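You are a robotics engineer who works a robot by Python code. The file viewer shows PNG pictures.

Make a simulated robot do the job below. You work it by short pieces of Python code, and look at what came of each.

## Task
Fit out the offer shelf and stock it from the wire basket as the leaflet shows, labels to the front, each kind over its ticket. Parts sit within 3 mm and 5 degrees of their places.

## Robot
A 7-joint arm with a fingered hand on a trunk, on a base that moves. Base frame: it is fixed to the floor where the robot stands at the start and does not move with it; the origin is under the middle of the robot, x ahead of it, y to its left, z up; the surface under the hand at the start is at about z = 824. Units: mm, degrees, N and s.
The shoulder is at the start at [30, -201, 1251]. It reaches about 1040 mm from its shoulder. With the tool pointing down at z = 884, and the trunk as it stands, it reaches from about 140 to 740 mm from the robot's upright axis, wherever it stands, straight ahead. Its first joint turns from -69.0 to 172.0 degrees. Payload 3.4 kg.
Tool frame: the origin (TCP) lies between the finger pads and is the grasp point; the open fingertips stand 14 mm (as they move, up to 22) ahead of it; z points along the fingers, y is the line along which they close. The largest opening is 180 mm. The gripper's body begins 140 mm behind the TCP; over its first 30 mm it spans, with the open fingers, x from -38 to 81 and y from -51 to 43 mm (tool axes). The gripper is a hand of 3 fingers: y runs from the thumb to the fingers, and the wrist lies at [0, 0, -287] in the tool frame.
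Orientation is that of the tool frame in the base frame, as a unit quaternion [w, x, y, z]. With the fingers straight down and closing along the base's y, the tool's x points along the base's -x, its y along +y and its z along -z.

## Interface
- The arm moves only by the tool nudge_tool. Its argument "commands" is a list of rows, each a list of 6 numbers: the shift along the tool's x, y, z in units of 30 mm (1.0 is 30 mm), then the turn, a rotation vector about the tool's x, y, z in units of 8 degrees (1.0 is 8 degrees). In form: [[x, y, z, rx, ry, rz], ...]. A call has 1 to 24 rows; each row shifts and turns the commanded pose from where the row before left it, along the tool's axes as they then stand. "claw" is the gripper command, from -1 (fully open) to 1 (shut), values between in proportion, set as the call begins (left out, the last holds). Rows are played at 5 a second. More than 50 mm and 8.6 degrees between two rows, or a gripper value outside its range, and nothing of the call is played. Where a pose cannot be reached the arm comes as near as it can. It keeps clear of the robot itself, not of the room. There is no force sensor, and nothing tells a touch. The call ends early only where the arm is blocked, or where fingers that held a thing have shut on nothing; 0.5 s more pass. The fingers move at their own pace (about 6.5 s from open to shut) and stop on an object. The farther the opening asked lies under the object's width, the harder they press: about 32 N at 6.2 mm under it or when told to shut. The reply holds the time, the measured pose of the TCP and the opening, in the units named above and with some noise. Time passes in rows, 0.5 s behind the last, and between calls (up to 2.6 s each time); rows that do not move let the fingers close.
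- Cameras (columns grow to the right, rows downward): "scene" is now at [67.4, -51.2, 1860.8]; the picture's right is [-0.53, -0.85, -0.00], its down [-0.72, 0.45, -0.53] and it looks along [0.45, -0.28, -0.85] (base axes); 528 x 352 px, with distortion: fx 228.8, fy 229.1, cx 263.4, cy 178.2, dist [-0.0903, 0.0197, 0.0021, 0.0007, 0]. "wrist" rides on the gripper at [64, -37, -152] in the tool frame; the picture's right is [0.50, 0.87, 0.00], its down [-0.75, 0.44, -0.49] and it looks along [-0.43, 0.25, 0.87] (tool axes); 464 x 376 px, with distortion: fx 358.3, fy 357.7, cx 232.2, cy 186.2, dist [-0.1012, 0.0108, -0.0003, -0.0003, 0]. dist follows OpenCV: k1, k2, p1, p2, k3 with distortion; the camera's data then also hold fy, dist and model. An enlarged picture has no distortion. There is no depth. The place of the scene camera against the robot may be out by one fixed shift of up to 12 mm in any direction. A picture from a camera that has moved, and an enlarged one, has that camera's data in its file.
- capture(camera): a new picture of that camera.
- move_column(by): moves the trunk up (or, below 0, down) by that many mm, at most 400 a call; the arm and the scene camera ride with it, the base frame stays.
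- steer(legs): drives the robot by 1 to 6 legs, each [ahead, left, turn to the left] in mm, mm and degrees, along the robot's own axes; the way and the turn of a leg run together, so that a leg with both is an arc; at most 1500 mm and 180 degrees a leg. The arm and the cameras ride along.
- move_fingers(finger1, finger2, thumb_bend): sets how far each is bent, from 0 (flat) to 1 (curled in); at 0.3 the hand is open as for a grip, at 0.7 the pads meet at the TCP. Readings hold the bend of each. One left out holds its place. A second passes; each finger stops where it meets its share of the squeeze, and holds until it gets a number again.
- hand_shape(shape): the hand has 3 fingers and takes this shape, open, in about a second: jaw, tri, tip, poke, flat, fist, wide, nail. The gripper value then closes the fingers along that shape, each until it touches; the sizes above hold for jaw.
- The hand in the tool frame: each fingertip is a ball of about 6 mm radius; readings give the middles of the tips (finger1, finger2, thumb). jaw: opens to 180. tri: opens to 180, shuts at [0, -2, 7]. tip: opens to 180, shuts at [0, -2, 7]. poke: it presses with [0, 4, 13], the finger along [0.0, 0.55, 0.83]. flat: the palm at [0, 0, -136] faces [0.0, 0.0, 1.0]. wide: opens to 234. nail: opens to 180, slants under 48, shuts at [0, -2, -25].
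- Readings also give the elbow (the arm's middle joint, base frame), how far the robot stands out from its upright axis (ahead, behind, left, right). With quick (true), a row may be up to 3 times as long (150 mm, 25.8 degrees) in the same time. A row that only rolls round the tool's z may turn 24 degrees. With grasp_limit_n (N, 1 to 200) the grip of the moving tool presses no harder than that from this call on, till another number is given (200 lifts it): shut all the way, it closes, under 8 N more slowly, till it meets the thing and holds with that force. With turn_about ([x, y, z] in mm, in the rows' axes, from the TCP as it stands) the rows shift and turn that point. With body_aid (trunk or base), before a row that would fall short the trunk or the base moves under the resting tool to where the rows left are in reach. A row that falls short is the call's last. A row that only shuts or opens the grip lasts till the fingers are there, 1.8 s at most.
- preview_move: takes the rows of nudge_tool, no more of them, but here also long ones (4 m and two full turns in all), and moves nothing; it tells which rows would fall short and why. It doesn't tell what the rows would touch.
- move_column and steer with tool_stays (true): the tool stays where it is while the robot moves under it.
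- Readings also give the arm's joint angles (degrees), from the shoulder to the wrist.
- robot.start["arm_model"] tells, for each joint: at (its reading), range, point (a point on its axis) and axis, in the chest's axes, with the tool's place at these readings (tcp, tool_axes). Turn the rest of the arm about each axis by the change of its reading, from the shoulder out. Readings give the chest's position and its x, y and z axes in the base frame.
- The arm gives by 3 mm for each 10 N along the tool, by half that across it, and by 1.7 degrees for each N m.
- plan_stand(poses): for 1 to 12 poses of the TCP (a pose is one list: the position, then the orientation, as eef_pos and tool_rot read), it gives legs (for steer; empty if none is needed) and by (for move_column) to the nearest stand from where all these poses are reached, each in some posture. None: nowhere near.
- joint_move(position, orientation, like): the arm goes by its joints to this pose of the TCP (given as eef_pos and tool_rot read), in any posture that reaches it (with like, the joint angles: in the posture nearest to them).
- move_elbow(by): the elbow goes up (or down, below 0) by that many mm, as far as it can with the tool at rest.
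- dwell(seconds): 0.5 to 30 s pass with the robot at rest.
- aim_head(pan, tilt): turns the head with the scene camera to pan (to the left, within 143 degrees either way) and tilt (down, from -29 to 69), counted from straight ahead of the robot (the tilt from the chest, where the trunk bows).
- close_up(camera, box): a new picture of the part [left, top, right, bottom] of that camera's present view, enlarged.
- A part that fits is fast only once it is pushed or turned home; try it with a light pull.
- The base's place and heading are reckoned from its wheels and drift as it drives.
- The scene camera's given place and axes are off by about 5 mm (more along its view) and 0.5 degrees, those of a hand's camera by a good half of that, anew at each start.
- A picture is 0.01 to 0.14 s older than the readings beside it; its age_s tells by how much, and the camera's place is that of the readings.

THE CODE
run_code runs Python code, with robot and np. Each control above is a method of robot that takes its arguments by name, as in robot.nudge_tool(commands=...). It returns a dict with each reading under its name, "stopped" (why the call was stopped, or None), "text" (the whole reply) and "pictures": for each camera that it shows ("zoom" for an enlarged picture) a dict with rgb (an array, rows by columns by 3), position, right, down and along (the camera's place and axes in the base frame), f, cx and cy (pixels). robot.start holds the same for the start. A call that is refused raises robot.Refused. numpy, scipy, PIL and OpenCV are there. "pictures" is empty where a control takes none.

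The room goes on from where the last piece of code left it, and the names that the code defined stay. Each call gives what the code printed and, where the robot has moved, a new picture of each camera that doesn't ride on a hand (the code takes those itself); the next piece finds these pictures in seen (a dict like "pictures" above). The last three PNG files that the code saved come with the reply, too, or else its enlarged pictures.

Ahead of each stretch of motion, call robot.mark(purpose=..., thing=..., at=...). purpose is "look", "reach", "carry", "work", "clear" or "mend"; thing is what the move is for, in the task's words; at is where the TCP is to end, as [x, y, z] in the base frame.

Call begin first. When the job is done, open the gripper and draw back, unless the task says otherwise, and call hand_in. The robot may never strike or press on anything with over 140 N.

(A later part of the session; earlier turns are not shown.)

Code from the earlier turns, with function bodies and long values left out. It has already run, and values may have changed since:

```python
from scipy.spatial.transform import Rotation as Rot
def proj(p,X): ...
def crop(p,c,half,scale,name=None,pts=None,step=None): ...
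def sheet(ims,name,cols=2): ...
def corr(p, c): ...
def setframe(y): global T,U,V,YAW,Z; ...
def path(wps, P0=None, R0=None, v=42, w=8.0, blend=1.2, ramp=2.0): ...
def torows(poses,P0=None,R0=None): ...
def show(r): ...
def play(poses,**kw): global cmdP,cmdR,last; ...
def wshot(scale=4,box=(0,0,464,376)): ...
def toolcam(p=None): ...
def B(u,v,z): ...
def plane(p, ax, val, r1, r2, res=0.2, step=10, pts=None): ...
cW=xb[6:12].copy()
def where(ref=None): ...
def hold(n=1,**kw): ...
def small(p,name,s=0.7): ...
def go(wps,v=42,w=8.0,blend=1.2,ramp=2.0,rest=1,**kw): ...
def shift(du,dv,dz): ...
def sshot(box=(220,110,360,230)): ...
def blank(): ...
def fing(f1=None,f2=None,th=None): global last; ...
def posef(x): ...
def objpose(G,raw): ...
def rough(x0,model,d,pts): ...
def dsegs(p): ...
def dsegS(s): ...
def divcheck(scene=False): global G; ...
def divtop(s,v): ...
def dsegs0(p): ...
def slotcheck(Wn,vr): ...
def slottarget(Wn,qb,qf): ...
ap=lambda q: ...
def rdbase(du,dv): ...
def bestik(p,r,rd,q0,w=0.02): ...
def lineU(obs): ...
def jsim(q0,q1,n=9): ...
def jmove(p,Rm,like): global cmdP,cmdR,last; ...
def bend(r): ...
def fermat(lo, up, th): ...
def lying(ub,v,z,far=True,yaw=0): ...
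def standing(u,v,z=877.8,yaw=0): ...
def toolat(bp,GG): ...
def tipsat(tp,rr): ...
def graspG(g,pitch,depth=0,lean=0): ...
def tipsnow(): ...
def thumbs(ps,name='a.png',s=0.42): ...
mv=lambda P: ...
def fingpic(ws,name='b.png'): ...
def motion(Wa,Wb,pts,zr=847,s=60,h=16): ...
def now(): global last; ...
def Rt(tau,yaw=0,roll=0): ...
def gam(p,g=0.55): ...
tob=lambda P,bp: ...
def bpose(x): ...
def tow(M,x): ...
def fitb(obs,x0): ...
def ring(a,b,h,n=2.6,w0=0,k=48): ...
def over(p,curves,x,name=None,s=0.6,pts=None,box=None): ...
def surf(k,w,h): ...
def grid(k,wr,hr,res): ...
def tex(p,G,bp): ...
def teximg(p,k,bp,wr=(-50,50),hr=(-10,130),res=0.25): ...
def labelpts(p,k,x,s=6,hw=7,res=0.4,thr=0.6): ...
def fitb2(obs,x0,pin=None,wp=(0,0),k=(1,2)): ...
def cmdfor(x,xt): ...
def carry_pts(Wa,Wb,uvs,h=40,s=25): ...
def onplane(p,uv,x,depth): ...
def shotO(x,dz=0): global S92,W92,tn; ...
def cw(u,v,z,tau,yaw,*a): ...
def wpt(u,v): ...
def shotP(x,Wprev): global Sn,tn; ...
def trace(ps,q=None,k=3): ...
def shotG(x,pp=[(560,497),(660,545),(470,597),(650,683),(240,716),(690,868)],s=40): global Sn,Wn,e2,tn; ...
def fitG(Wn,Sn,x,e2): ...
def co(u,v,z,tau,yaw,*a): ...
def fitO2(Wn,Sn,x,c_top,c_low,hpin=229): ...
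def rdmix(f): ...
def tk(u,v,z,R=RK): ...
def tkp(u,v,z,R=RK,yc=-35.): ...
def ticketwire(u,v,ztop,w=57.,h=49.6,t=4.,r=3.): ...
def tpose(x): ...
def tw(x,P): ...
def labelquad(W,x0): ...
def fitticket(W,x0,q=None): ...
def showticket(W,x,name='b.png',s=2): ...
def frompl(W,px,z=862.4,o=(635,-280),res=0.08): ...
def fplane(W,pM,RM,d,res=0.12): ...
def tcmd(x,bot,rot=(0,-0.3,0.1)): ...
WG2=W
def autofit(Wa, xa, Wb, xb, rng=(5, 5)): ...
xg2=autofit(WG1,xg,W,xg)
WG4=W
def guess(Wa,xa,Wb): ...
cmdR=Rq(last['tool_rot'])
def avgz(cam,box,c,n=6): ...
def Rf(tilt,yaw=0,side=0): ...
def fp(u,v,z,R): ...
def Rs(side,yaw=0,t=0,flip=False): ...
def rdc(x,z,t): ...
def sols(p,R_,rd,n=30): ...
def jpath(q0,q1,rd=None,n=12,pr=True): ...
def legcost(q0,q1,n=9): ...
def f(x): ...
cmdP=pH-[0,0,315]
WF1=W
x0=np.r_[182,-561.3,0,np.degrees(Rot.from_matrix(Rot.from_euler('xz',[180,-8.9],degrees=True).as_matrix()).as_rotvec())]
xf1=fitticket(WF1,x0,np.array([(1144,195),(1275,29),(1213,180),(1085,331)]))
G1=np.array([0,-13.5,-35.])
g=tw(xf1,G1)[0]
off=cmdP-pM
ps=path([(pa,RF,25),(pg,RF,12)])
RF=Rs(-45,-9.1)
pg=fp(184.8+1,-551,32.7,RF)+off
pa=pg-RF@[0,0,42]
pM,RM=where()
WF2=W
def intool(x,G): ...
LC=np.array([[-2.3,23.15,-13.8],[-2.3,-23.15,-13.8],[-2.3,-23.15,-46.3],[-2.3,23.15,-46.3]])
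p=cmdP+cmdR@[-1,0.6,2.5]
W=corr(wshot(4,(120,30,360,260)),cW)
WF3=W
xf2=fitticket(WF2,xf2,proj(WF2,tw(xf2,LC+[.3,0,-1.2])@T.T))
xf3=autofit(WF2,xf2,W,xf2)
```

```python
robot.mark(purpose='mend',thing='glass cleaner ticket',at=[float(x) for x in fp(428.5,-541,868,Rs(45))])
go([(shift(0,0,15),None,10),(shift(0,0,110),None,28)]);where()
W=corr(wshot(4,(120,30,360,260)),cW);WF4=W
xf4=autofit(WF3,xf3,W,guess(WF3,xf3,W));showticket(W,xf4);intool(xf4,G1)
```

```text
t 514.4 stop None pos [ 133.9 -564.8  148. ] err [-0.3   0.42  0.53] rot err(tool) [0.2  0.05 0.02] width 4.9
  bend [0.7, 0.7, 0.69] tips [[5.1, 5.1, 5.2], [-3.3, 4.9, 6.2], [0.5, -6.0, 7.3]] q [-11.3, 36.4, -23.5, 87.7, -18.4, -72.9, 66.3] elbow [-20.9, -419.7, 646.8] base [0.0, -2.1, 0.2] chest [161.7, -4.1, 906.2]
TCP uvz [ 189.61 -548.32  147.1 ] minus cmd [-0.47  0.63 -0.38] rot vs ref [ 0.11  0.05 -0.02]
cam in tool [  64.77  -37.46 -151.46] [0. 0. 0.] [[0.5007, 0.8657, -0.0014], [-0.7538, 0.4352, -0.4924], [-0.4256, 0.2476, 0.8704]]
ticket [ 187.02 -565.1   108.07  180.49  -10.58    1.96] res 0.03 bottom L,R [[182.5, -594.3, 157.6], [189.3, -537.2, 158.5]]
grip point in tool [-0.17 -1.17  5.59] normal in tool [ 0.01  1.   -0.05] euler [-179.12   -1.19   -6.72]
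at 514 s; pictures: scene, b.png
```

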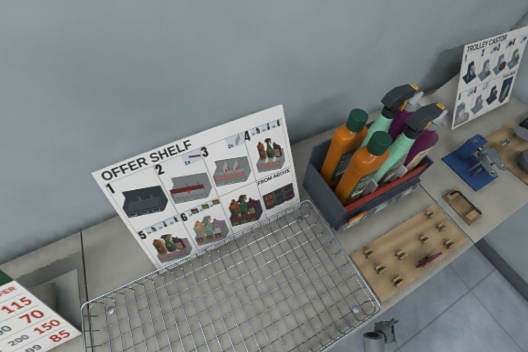

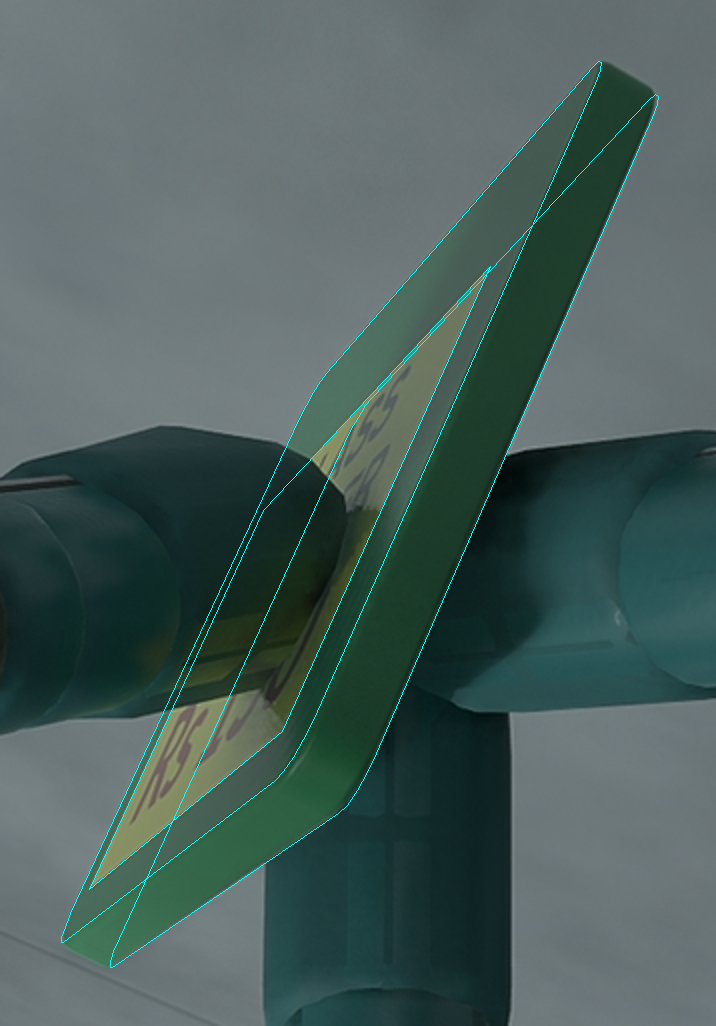

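```python
last=robot.move_column(by=350);cmdP=cmdP+[0,0,350];show(last);print(last['stopped'],last['stands out']);where()
W=corr(wshot(4,(120,30,360,260)),cW);WF5=W
xf5=autofit(WF4,xf4,W,guess(WF4,xf4,W));intool(xf5,G1)
# cradle as seen earlier
sheet([plane(WG4,2,839.6,(410,450),(-360,-300),res=0.06,step=5)],'a.png',1)
```

```text
t 519.4 stop None pos [ 133.9 -564.6  497.5] err [-0.3   0.62  0.03] rot err(tool) [-0.08 -0.09  0.24] width 4.8
  bend [0.7, 0.7, 0.69] tips [[5.1, 5.1, 5.2], [-3.3, 4.9, 6.2], [0.5, -6.0, 7.3]] q [-24.4, 19.0, -6.4, 78.4, -26.7, -73.7, 40.1] elbow [-102.3, -324.2, 913.5] base [0.0, -2.1, 0.2] chest [9.9, -5.7, 1256.4]
None [257.0, 257.0, 239.0, 585.0]
TCP uvz [ 189.68 -548.84  496.  ] minus cmd [-0.4   0.11 -1.48] rot vs ref [-0.15  0.03  0.28]
cam in tool [  64.44  -37.1  -150.69] [0. 0. 0.] [[0.4994, 0.8664, -0.0019], [-0.7554, 0.4343, -0.4906], [-0.4242, 0.2465, 0.8714]]
ticket [ 187.26 -565.37  456.79 -178.23   11.8    -3.06] res 0.04 bottom L,R [[181.7, -594.9, 506.0], [189.2, -537.9, 507.5]]
grip point in tool [-0.19 -1.27  5.68] normal in tool [ 0.    1.   -0.04] euler [-178.52   -1.87   -7.6 ]
at 519 s; pictures: scene, a.png
```

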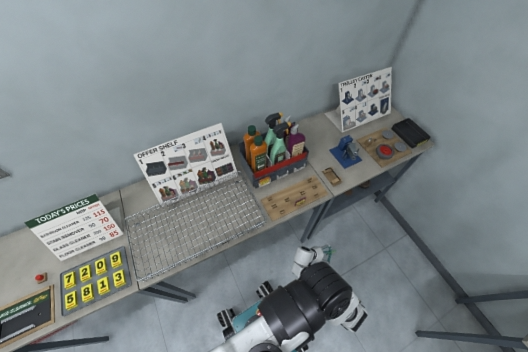

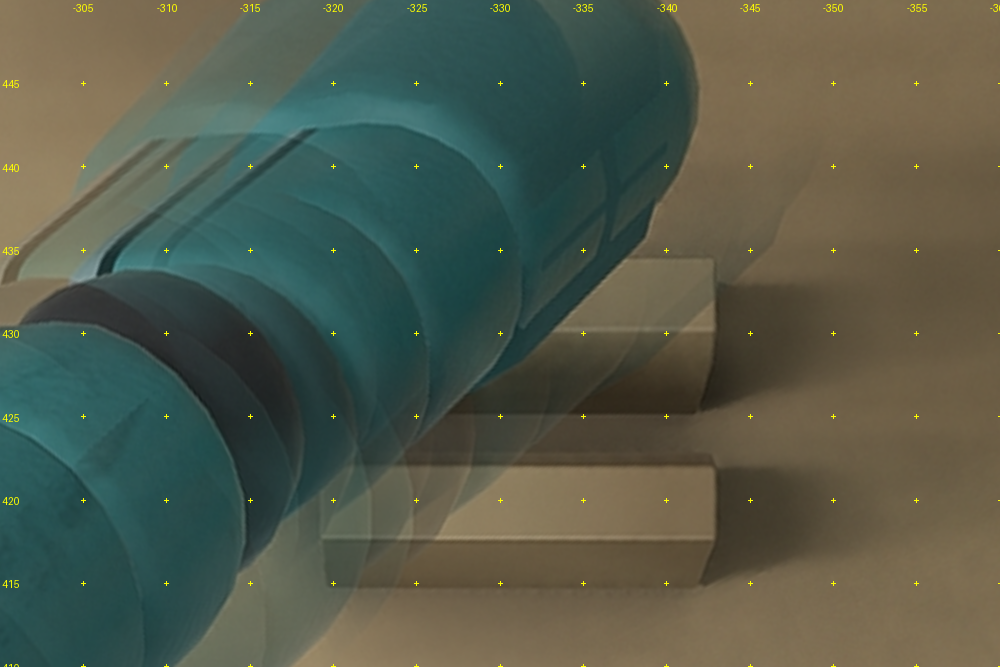

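```python
def tcmd2(x,Pl,Pw,Rw):
    # command that brings the ticket's point Pl to Pw (bench frame) with the ticket turned as Rw
    dR=Rw@tpose(x).T;pM,RM=toolcam();b=tw(x,Pl)[0];pn=np.array(Pw)+dR@(pM@T-b)
    return cmdP+T@(pn-pM@T),T@dR@T.T@cmdR
def RX(a): return Rot.from_euler('x',a,degrees=True).as_matrix()
R270=RX(270);BOT270=np.array([0,28.75,-25.]);print(R270@(BOT270-[0,0,-25]))
ph,Rh=tcmd2(xf5,BOT270,(428,-531,853),R270);print(ph@T,(Rh.T@T).round(2))
ps=path([(B(215,-590,700),Rs(-15,-5)),(B(270,-590,930),Rs(20)),(ph+B(-25,-5,40),Rh),(ph,Rh,18)],v=44)
print(len(ps),robot.preview_move(commands=torows(ps))['text'][:300]);trace(ps,k=2)
qn=np.array(last['joint angles'])
pU=B(270,-590,940)
for seed in([-25,100,0,110,90,-70,10],[-35,115,10,110,90,-60,10],[-40,85,30,110,90,-80,10]):
    qu,e=bestik(pU,Rs(20),last,seed);print(qu.round(),e,jpath(qn,qu,pr=False))
blank()
```

```text
[  0.    -0.   -28.75]
[ 429.89 -544.85  900.93] [[-0.    0.73  0.69]
 [ 1.    0.03 -0.03]
 [-0.04  0.69 -0.72]]
18 every row is in reach
fingertips at the last pose, as now bent (base frame): [[379.0, -578.0, 900.0], [378.0, -583.0, 894.0], [367.0, -580.0, 896.0]]
[ 191. -551.  508.] [-25.  20.  -5.  81. -24. -74.  37.] 0.0 [ -75. -338.  919.] [ 222. -356.  717.]
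[ 201. -566.  583.] [-35.  26.   5. 102.  -6. -78.  24.] 0.0 [-113. -385.  960.] [ 222. -414.  825.]
[ 211. -583.  668.] [-42.  32.  21. 117.  18. -84.  12.] 0.0 [-132. -428. 1005.] [ 222. -487.  939.]
[ 228. -590.  754.] [-44.  36.  39. 122.  44. -94.   2.] 0.0 [-122. -459. 1030.] [ 232. -556. 1039.]
[ 248. -590.  839.] [ -40.   42.   54.  119.   67. -107.   -2.] 0.0 [ -86. -490. 1045.] [ 249. -621. 1124.]
[ 277. -587.  913.] [ -37.   52.   62.  108.   87. -115.   -2.] 0.0 [ -41. -529. 1081.] [ 278. -682. 1184.]
[ 348. -567.  936.] [ -28.   65.   50.   90.  103. -113.   -3.] 0.0 [  31. -558. 1124.] [ 355. -726. 1175.]
[ 408. -550.  930.] [  -6.   72.   22.   73.  112. -109.   -8.] 0.0 [  99. -563. 1149.] [ 420. -745. 1140.]
[ 428. -545.  905.] [   6.   70.   11.   68.  108. -110.  -10.] 0.0 [ 124. -554. 1133.] [ 440. -743. 1113.]
[ 430. -545.  901.] [   7.   69.   10.   68.  108. -110.  -10.] 0.0 [ 127. -552. 1131.] [ 442. -742. 1109.]
[ 24. 123. -62. 104. 140. -59. -26.] 0.016966185502387685 (np.float64(177.71376774768856), np.float64(-75.0))
[ 22. 124. -61. 104. 142. -58. -28.] 0.019083014108094078 (np.float64(168.75821431377446), np.float64(-75.0))
[ -52.   56.   70.  108.   96. -109.   -2.] 0.012713255000701093 (np.float64(176.2200468650938), np.float64(88.51304868868803))
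at 519 s; pictures: scene, n.png
```

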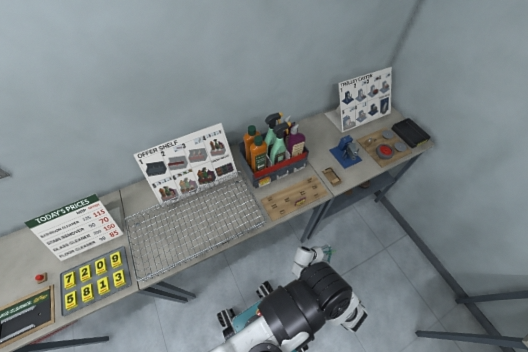

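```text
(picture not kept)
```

```python
ps=path([(B(225,-590,700),Rs(-15,-5,8)),(B(285,-585,930),Rs(20,0,14)),(ph+B(-25,-5,36),Rh),(ph,Rh,18)],v=42)
pv=robot.preview_move(commands=torows(ps))['text'];print(len(ps),pv[:100])
if pv.startswith('every'):
    play(ps+[ps[-1]]);where()
    W=corr(wshot(4,(100,20,360,280)),cW);WF6=W;small(W,'a.png',0.9)
    xf6=autofit(WF5,xf5,W,guess(WF5,xf5,W));intool(xf6,G1);print(tw(xf6,BOT270));showticket(W,xf6)
    plane(W,2,839.6,(405,455),(-565,-495),res=0.07,step=5).save('c.png')
```

```text
19 every row is in reach
fingertips at the last pose, as now bent (base frame): [[379.0, -578.0, 901.0]
t 524.9 stop None pos [ 371.7 -586.5  900.5] err [-1.52 -1.37 -0.43] rot err(tool) [-0.32  0.16 -0.03] width 5.0
  bend [0.7, 0.7, 0.69] tips [[5.1, 5.1, 5.2], [-3.3, 4.9, 6.2], [0.5, -6.0, 7.3]] q [2.1, 80.7, -2.0, 69.5, 123.3, -98.2, -14.1] elbow [61.2, -579.4, 1192.2] base [0.0, -2.1, 0.2] chest [9.9, -8.5, 1256.2]
TCP uvz [ 428.85 -546.34  899.21] minus cmd [-1.05 -1.49 -1.72] rot vs ref [-0.26  0.14  0.  ]
cam in tool [  63.21  -36.46 -151.07] [0. 0. 0.] [[0.4996, 0.8662, 0.0011], [-0.7541, 0.4355, -0.4915], [-0.4263, 0.2448, 0.8708]]
ticket [ 427.21 -507.8   881.82  -90.2    -1.29   -0.16] res 0.04 bottom L,R [[428.3, -557.9, 853.3], [427.4, -557.7, 910.7]]
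grip point in tool [ 0.01 -1.23  5.26] normal in tool [ 0.02  1.   -0.04] euler [-90.21  -0.92   0.72]
[[ 427.98 -532.89  853.16]]
at 525 s; pictures: scene, a.png, b.png, c.png
```

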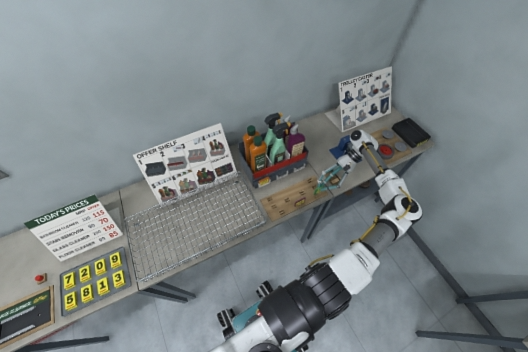

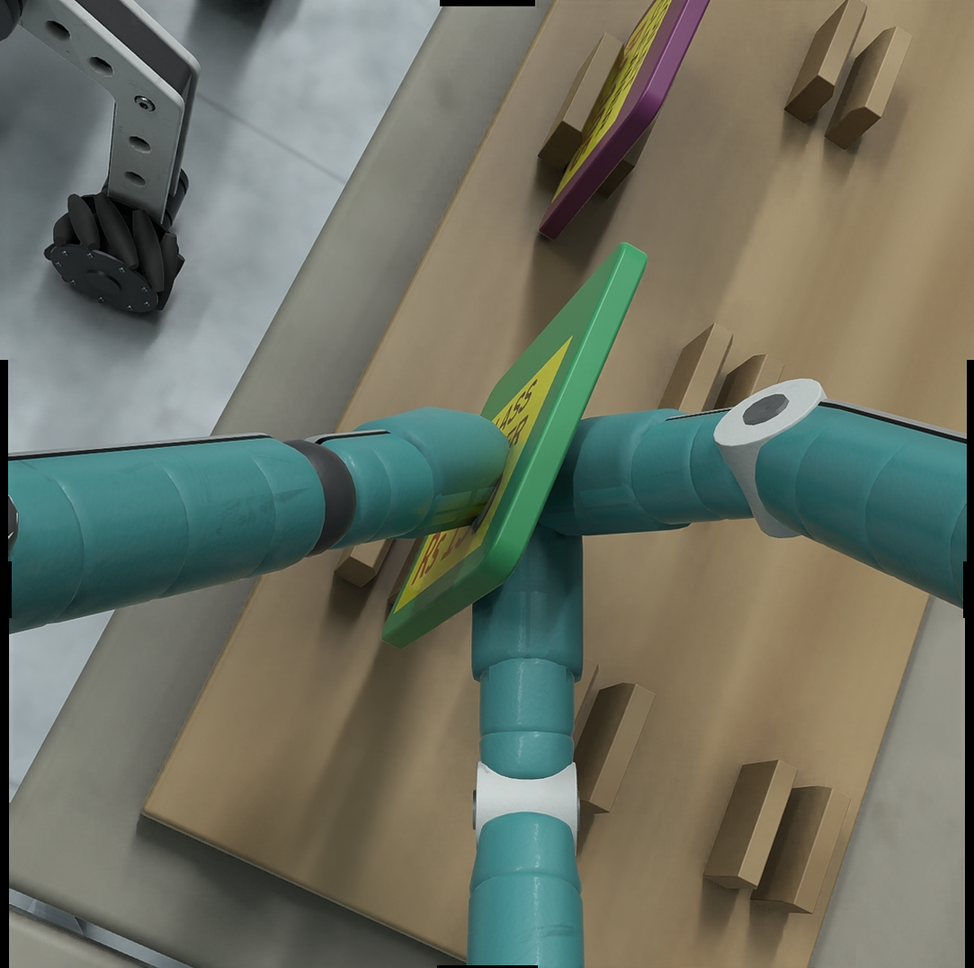

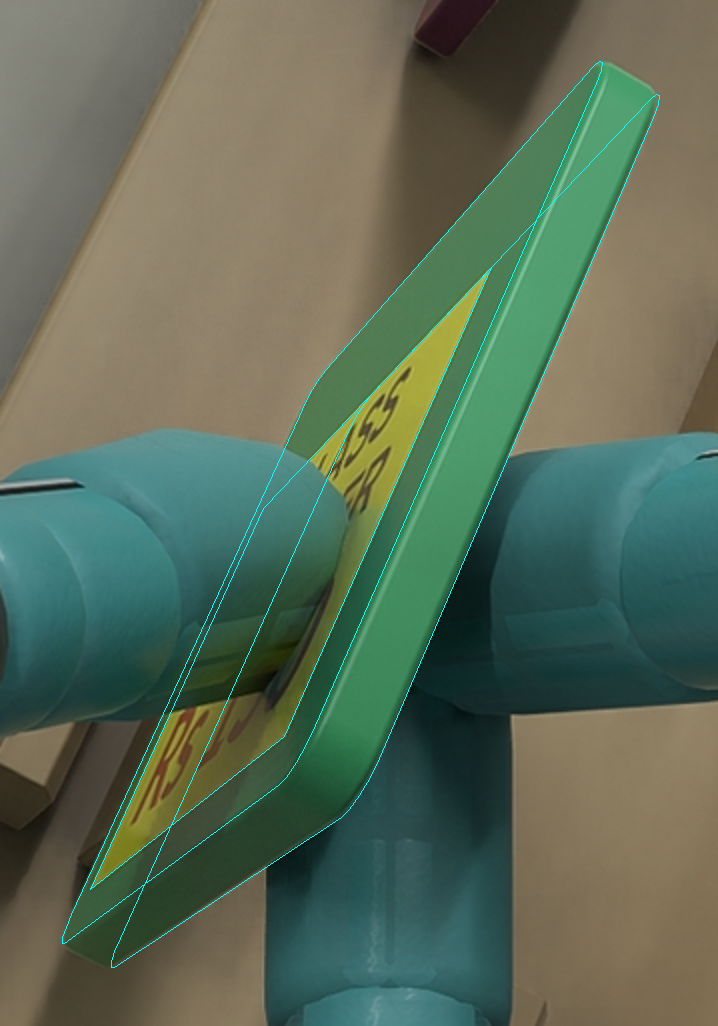

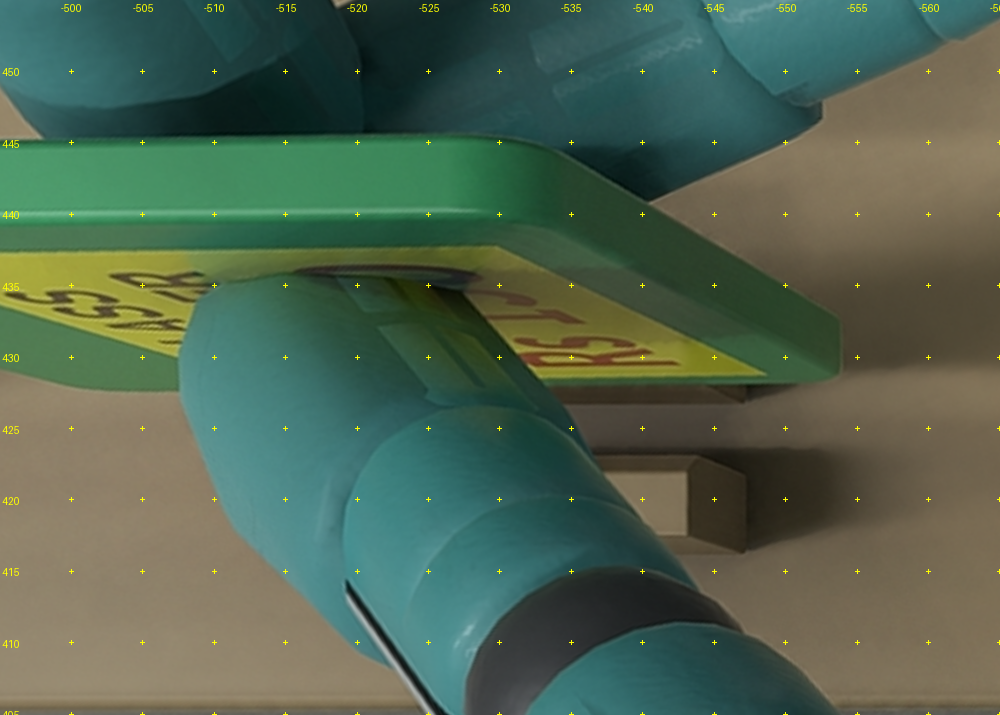

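```python
p1,R1=tcmd2(xf6,BOT270,(426.1,-531.1,844),R270);p2=p1-[0,0,17.3]
go([(p1,R1,6),(p2,R1,5)],blend=0.6);where()
W=corr(wshot(4,(100,20,360,280)),cW);WF7=W
xf7=autofit(WF6,xf6,W,guess(WF6,xf6,W));intool(xf7,G1);print(tw(xf7,BOT270))
plane(W,2,839.6,(405,455),(-575,-495),res=0.07,step=5).save('c.png')
S=sshot((280,160,368,219));small(S,'a.png',1.6)
```

```text
t 526.8 stop None pos [ 370.6 -584.3  874.4] err [-1.48 -0.91 -0.01] rot err(tool) [ 0.08  0.13 -0.16] width 5.0
  bend [0.7, 0.7, 0.69] tips [[5.1, 5.1, 5.2], [-3.3, 4.9, 6.2], [0.5, -6.0, 7.3]] q [4.3, 77.5, -3.8, 68.1, 120.1, -98.3, -14.2] elbow [63.5, -575.5, 1172.8] base [0.0, -2.1, 0.2] chest [10.2, -8.5, 1256.2]
TCP uvz [ 428.06 -544.7   872.5 ] minus cmd [-0.52 -1.47 -1.9 ] rot vs ref [ 0.01  0.03 -0.2 ]
cam in tool [  62.64  -36.3  -150.81] [0. 0. 0.] [[0.5006, 0.8657, -0.0001], [-0.7529, 0.4354, -0.4935], [-0.4272, 0.2472, 0.8697]]
ticket [ 426.56 -505.92  854.97  -89.88   -0.76   -0.35] res 0.04 bottom L,R [[427.1, -555.9, 826.1], [426.4, -556.0, 883.6]]
grip point in tool [-0.14 -1.26  5.63] normal in tool [ 0.02  1.   -0.05] euler [-89.89  -0.7    0.26]
[[ 427.03 -530.86  826.17]]
at 527 s; pictures: scene, c.png, a.png
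```

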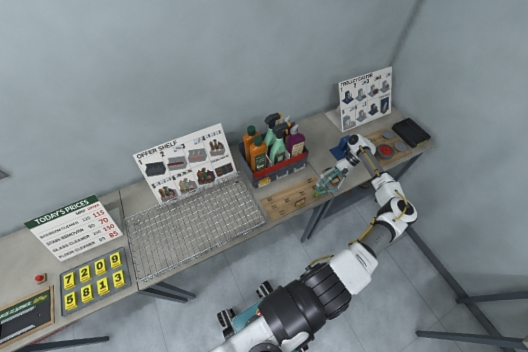

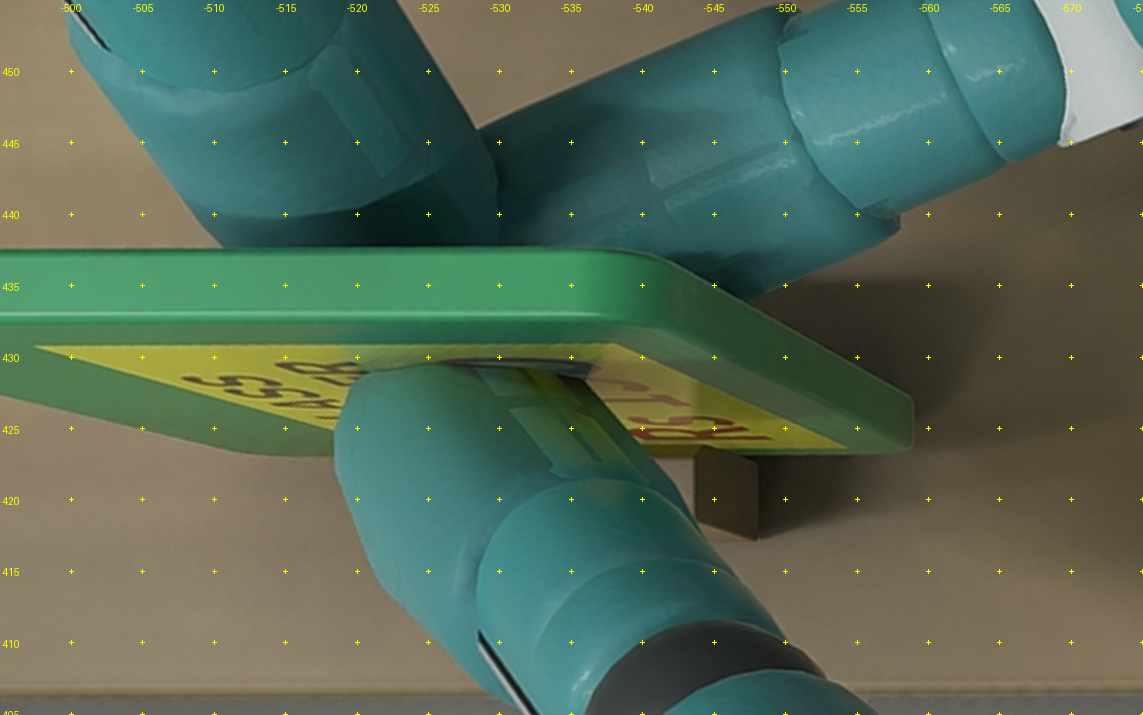

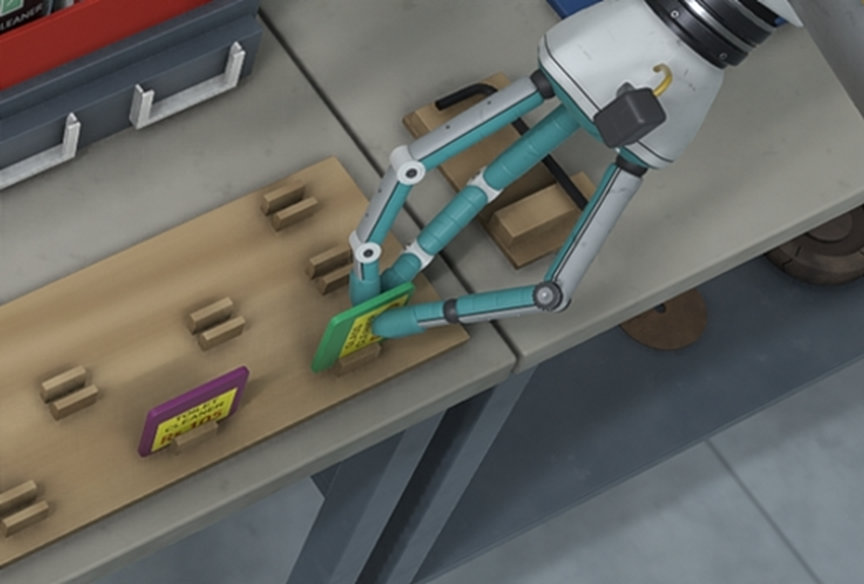

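```python
PIN=np.array([0,-1.2,6.5])
pM,RM=toolcam();off=cmdP-pM
R2=Rs(-45,0,-2)
pg=fp(427+2,-521,869,R2)+off*0.5
ps=path([(fp(427+2.5,-531,872,Rs(0))+off*0.7,Rs(0)),(pg,R2)],w=8.2)
pv=robot.preview_move(commands=torows(ps))['text'];print(len(ps),pv[:300]);trace(ps)
if pv.startswith('every'):
    robot.mark(purpose='mend',thing='glass cleaner ticket',at=[float(x) for x in pg])
    hold(1,claw=0.6)
    W=corr(wshot(4,(100,20,360,280)),cW);WF8=W;small(W,'a.png',0.7)
    xf8=autofit(WF2,xf2,W,xf7);intool(xf8,G1);print(tw(xf8,BOT270))
```

```text
13 every row is in reach
fingertips at the last pose, as now bent (base frame): [[382.0, -557.0, 867.0], [381.0, -563.0, 872.0], [370.0, -560.0, 870.0]]
[ 429. -543.  875.] [  5.  77.  -5.  69. 118. -98. -13.] 0.0 [ 123. -568. 1171.] [ 441. -734. 1089.]
[ 430. -536.  877.] [-25.  75.  28.  97.  96. -91.   6.] 0.0 [  73. -574. 1167.] [ 436. -632. 1148.]
[ 431. -528.  879.] [-31.  77.  26. 117.  73. -90.  27.] 0.0 [  72. -577. 1180.] [ 433. -505. 1165.]
[ 431. -521.  876.] [-45. 100.  17. 126.  60. -86.  56.] 0.0 [ 161. -567. 1284.] [ 437. -382. 1128.]
[ 431. -516.  875.] [-59. 116.  19. 126.  58. -90.  74.] 0.0 [ 253. -521. 1316.] [ 441. -313. 1077.]
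t 528.1 stop None pos [ 372.3 -584.2  873.8] err [ 0.22 -0.81 -0.61] rot err(tool) [ 0.07 -0.02 -0.16] width 35.6
  bend [0.62, 0.62, 0.62] tips [[20.5, 13.6, 7.5], [-20.8, 12.4, 7.1], [0.2, -24.0, 7.4]] q [4.3, 77.5, -3.8, 68.2, 120.0, -98.3, -14.0] elbow [63.5, -575.5, 1172.8] base [0.0, -2.1, 0.2] chest [10.1, -8.5, 1256.2]
cam in tool [  63.49  -39.31 -150.44] [0. 0. 0.] [[0.499, 0.8667, -0.004], [-0.7547, 0.4324, -0.4934], [-0.4259, 0.2492, 0.8698]]
ticket [ 427.81 -505.28  852.28  -88.42    0.47   -1.14] res 0.22 bottom L,R [[427.1, -554.5, 822.2], [426.7, -556.0, 879.6]]
grip point in tool [-3.27  0.32  7.5 ] normal in tool [ 0.01  1.   -0.06] euler [-88.42  -0.42  -1.03]
[[ 427.58 -529.48  822.86]]
at 528 s; pictures: scene, a.png
```

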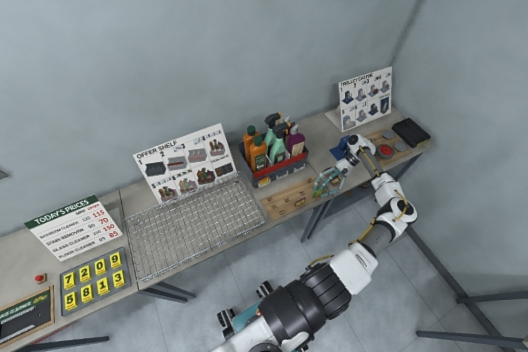

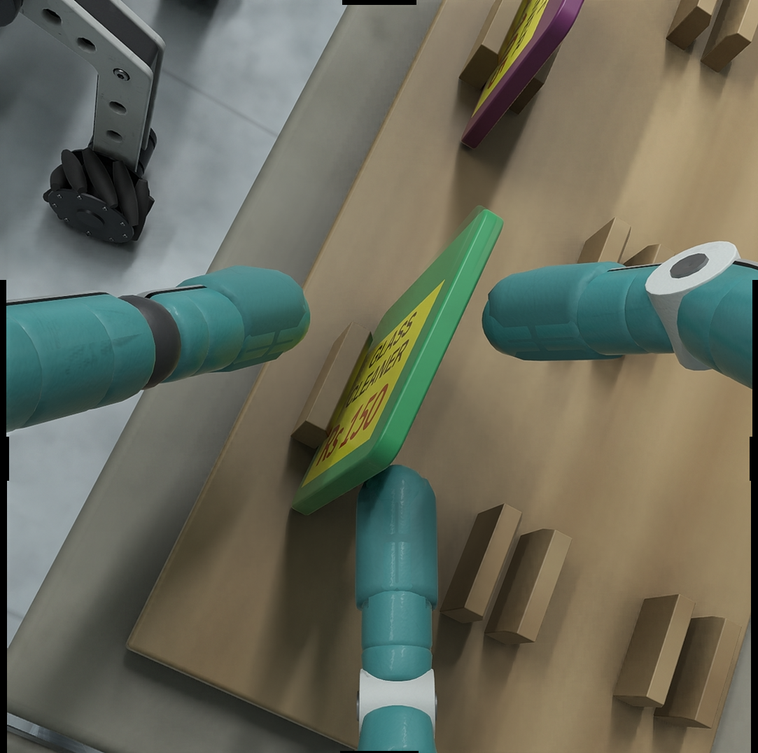

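```python
ps=path([(fp(427+3.5,-540,871,Rs(33))+off*0.9,Rs(33)),(fp(427+4,-531,872,Rs(0))+off*0.7,Rs(0)),(pg,R2)],w=8.2)
play(ps+[ps[-1]]);where()
W=corr(wshot(4,(100,20,360,280)),cW);WF9=W;small(W,'a.png',0.8)
xf9=autofit(WG2,xg2,W,np.r_[427.5,-506,854,-90,0,0]);G2=np.array([0,-13.75,-15.]);intool(xf9,G2);print(tw(xf9,BOT270));showticket(W,xf9)
```

```text
t 532.2 stop None pos [ 377.8 -557.1  875.5] err [ 0.87 -0.9   0.98] rot err(tool) [-0.16 -0.14 -0.18] width 36.5
  bend [0.62, 0.62, 0.62] tips [[20.4, 12.7, 7.1], [-20.8, 12.4, 7.1], [0.2, -24.0, 7.4]] q [-49.9, 142.1, -4.9, 128.2, 66.1, -64.9, 86.8] elbow [286.7, -436.9, 1418.1] base [0.0, -2.1, 0.2] chest [11.6, -5.8, 1255.2]
TCP uvz [ 431.01 -518.3   873.44] minus cmd [ 0.33 -2.6  -1.08] rot vs ref [-0.21 -0.12 -0.17]
cam in tool [  64.14  -37.65 -149.25] [0. 0. 0.] [[0.4998, 0.8661, -0.0008], [-0.7544, 0.4348, -0.4917], [-0.4255, 0.2465, 0.8708]]
ticket [ 429.8  -517.33  852.06  -90.67    1.2    -1.34] res 0.05 bottom L,R [[428.4, -567.6, 823.9], [428.4, -567.0, 881.4]]
grip point in tool [-4.5  -1.2  15.12] normal in tool [-0.02  1.   -0.01] euler [-90.68  -0.09  -1.61]
[[ 429.13 -542.66  823.61]]
at 532 s; pictures: scene, a.png, b.png
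```

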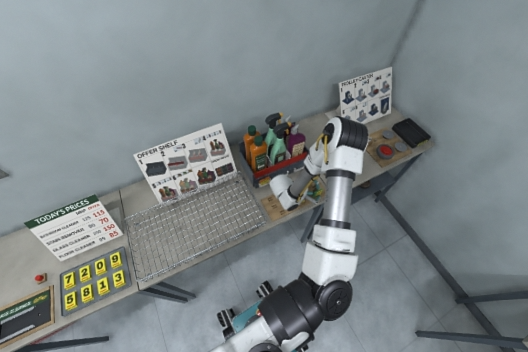

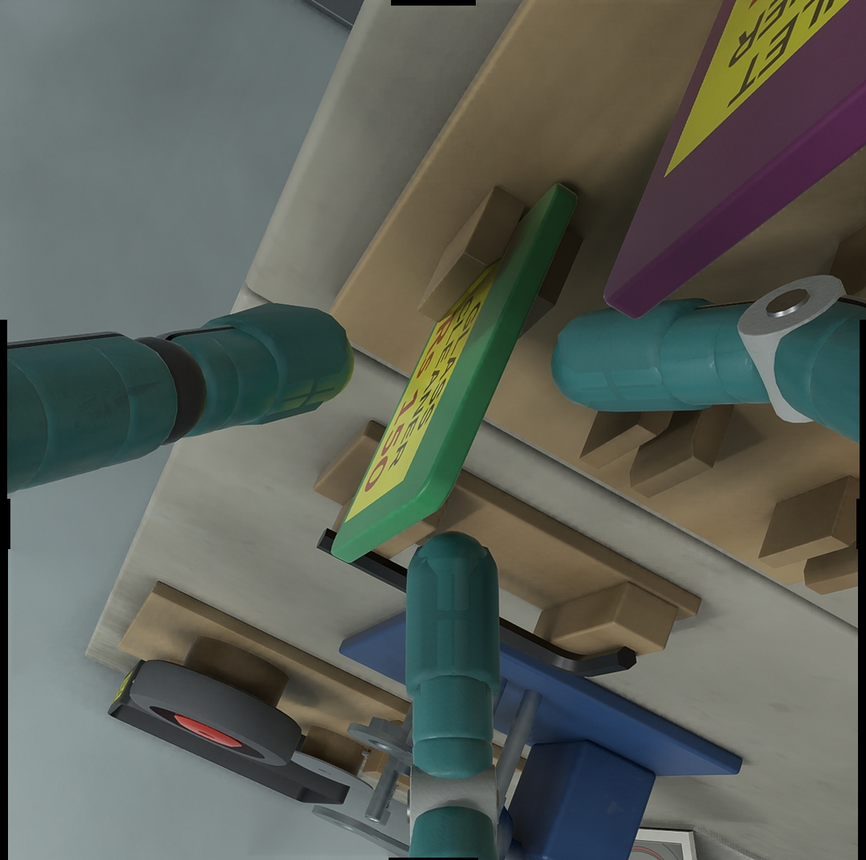

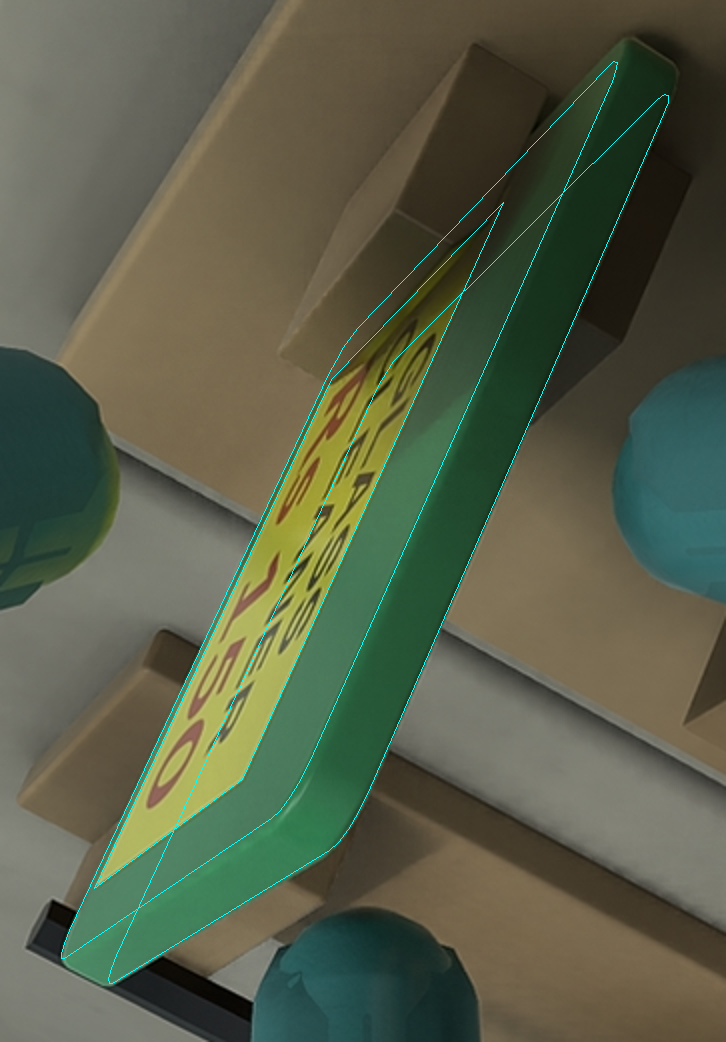

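```python
c=WF9['position']@T;xf9[:3]=c+(xf9[:3]-c)*0.94;intool(xf9,G2)
p=shift(-1.8,0,-1.2)
play([(p,cmdR)]*8,claw=1,grasp_limit_n=15);where()
W=corr(wshot(4,(100,20,360,280)),cW);WF10=W;small(W,'a.png',0.8)
```

```text
grip point in tool [-1.76 -3.44  4.99] normal in tool [-0.02  1.   -0.01] euler [-90.68  -0.09  -1.61]
t 534.2 stop None pos [ 375.1 -556.6  874.2] err [-0.03 -0.58  0.88] rot err(tool) [-0.23 -0.06 -0.15] width 5.9
  bend [0.7, 0.71, 0.67] tips [[3.8, 3.2, 6.6], [-4.5, 2.4, 6.3], [0.3, -10.0, 5.9]] q [-50.0, 140.4, -4.0, 128.4, 65.3, -66.6, 86.5] elbow [279.1, -444.7, 1413.0] base [0.0, -2.1, 0.2] chest [11.6, -5.8, 1255.4]
TCP uvz [ 428.2  -516.49  872.  ] minus cmd [-0.68 -0.79 -1.31] rot vs ref [-0.27 -0.12 -0.09]
cam in tool [  65.6   -37.69 -150.18] [0. 0. 0.] [[0.4991, 0.8665, -0.0002], [-0.7541, 0.4342, -0.4927], [-0.4269, 0.2459, 0.8701]]
at 534 s; pictures: scene, a.png
```

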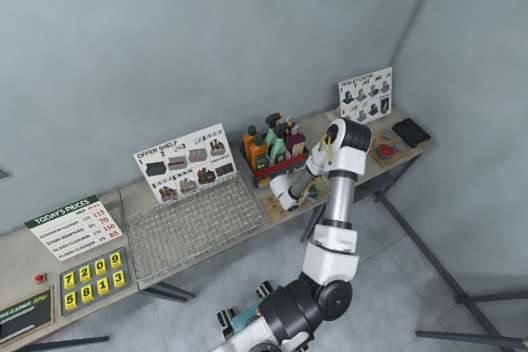

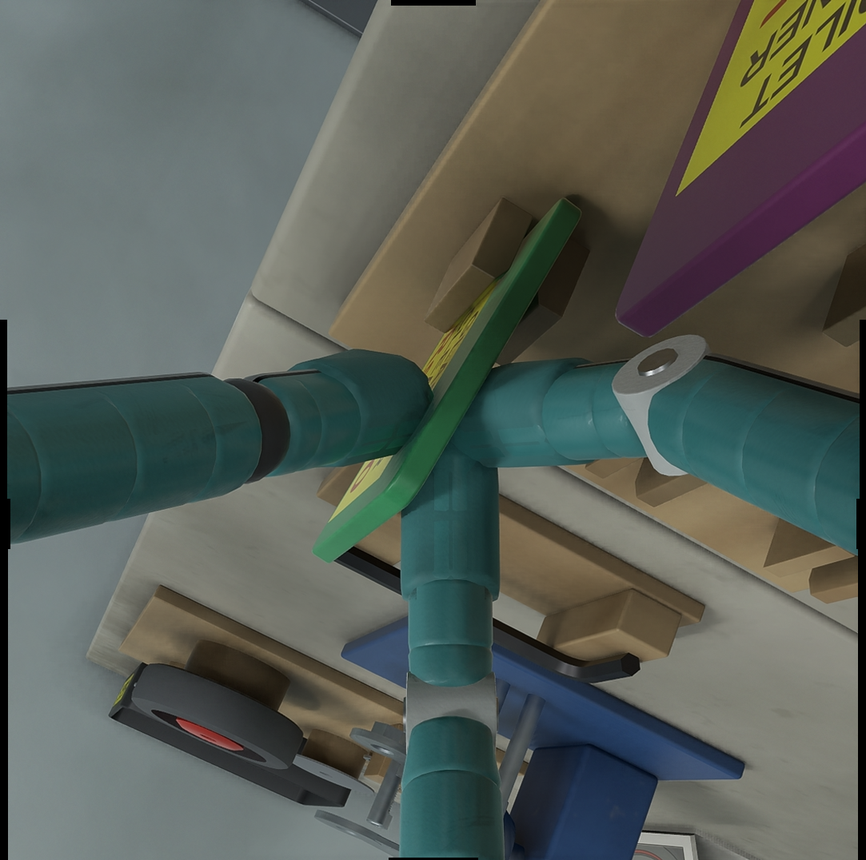

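```python
go([(shift(0.8,0,15),None,6),(shift(1,-2,35),None,10)]);where()
W=corr(wshot(4,(100,20,360,280)),cW);WF11=W
crop(W,(560,470),(200,260),2).save('a.png')
```

```text
t 536.0 stop None pos [ 376.  -559.4  907.9] err [ 0.07 -1.29 -0.42] rot err(tool) [-0.34  0.05 -0.2 ] width 5.6
  bend [0.7, 0.71, 0.67] tips [[5.3, 1.7, 7.1], [-3.3, 1.8, 7.4], [-0.4, -8.7, 6.1]] q [-43.5, 133.2, -1.5, 130.6, 66.2, -74.8, 79.9] elbow [237.6, -483.8, 1418.6] base [0.0, -2.1, 0.2] chest [11.3, -6.0, 1254.8]
TCP uvz [ 429.31 -518.33  907.07] minus cmd [-0.58 -0.63 -1.24] rot vs ref [-0.21  0.02 -0.15]
cam in tool [  65.14  -37.38 -151.9 ] [0. 0. 0.] [[0.4992, 0.8665, 0.002], [-0.7544, 0.4357, -0.491], [-0.4264, 0.2435, 0.8711]]
at 536 s; pictures: scene, a.png
```

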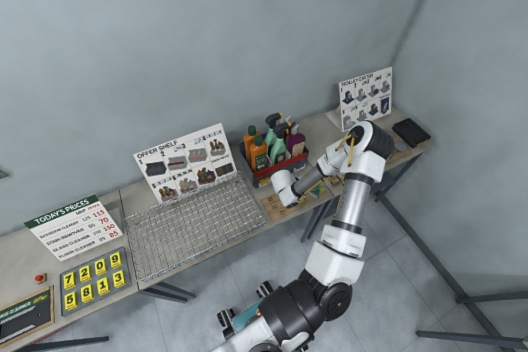

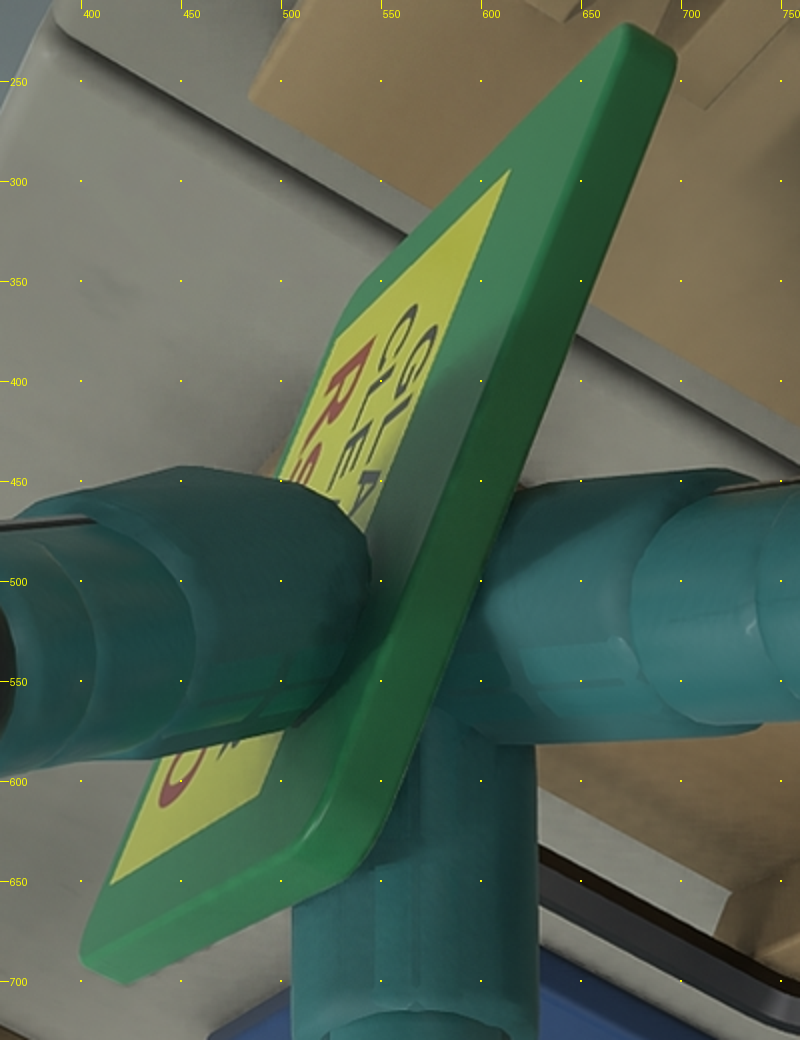

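```python
xf11=fitticket(WF11,np.r_[427.5,-508,889,-90,0,0],np.array([(614.5,293),(489,606.5),(414,651.5),(528,378)]));intool(xf11,G2);showticket(WF11,xf11)
W=corr(wshot(4,(100,20,360,280)),cW);WF12=W;xf12=autofit(WF11,xf11,W,xf11);intool(xf12,G2)
BOT=np.array([0,0,-50.])
ph,Rh=tcmd2(xf12,BOT,(427,-530.5,850),np.eye(3));print(ph@T,(Rh.T@T).round(2))
```

```text
ticket [ 424.93 -511.19  889.86  -88.25    4.28    0.09] res 0.02 bottom L,R [[421.2, -560.2, 859.7], [423.9, -562.0, 917.1]]
grip point in tool [-3.07 -4.17  8.75] normal in tool [-0.    1.    0.04] euler [-88.35   2.83  -2.64]
cam in tool [  65.14  -37.38 -151.9 ] [0. 0. 0.] [[0.4992, 0.8665, 0.002], [-0.7544, 0.4357, -0.491], [-0.4264, 0.2435, 0.8711]]
ticket [ 424.92 -511.17  889.88  -88.23    4.27    0.09] res 0.01 bottom L,R [[421.2, -560.2, 859.7], [423.9, -562.0, 917.1]]
grip point in tool [-3.07 -4.18  8.73] normal in tool [-0.    1.    0.04] euler [-88.33   2.82  -2.63]
[ 431.44 -547.47  894.81] [[ 0.    0.73  0.69]
 [ 1.   -0.02  0.02]
 [ 0.03  0.69 -0.73]]
at 536 s; pictures: b.png
```

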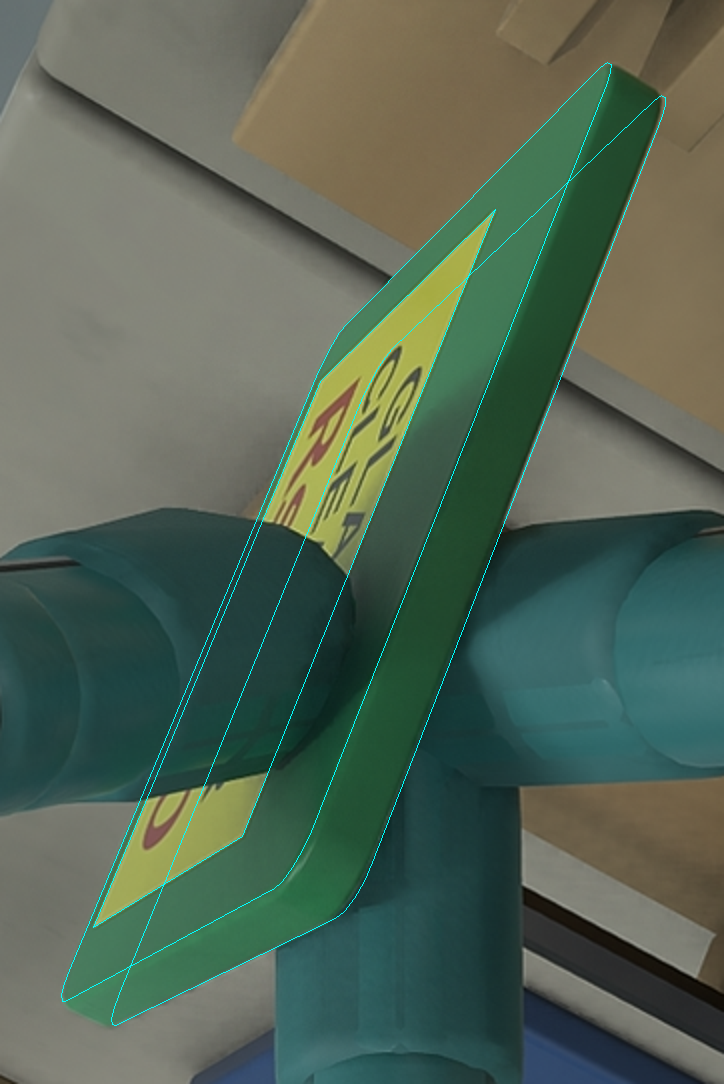

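```python
ph=ph+B(0,0.8,1)
ps=path([(B(431,-535,910),Rs(5,0,1)),(ph,Rh)],w=8.2)
pv=robot.preview_move(commands=torows(ps))['text'];print(len(ps),pv[:100])
if pv.startswith('every'):
    play(ps+[ps[-1]]);where()
    W=corr(wshot(4,(100,20,360,280)),cW);WF13=W
    xf13=autofit(WF12,xf12,W,guess(WF12,xf12,W));intool(xf13,G2);print(tw(xf13,BOT))
    plane(W,2,839.6,(405,455),(-565,-495),res=0.07,step=5).save('c.png')
```

```text
13 every row is in reach
fingertips at the last pose, as now bent (base frame): [[378.0, -580.0, 894.0]
t 539.1 stop None pos [ 375.9 -587.4  893.5] err [ 1.33 -0.3  -2.31] rot err(tool) [0.37 0.08 0.34] width 5.5
  bend [0.7, 0.71, 0.67] tips [[5.3, 1.7, 7.1], [-3.3, 1.8, 7.4], [-0.4, -8.7, 6.1]] q [14.5, 89.5, -28.6, 70.6, 136.9, -86.7, -20.2] elbow [63.6, -583.2, 1247.0] base [0.0, -2.1, 0.2] chest [11.4, -9.7, 1255.1]
TCP uvz [ 432.28 -547.35  893.11] minus cmd [ 0.85 -0.67 -2.7 ] rot vs ref [0.19 0.07 0.17]
cam in tool [  63.28  -38.18 -151.94] [0. 0. 0.] [[0.5025, 0.8646, -0.0027], [-0.7528, 0.4359, -0.4932], [-0.4253, 0.2499, 0.8699]]
ticket [ 428.32 -529.59  899.45   -0.59    0.63    0.91] res 0.02 bottom L,R [[427.3, -501.4, 849.2], [428.2, -558.9, 849.8]]
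grip point in tool [-3.06 -4.14  8.72] normal in tool [0.01 1.   0.05] euler [-0.59  0.64  0.9 ]
[[ 427.78 -530.11  849.46]]
at 539 s; pictures: scene, c.png
```

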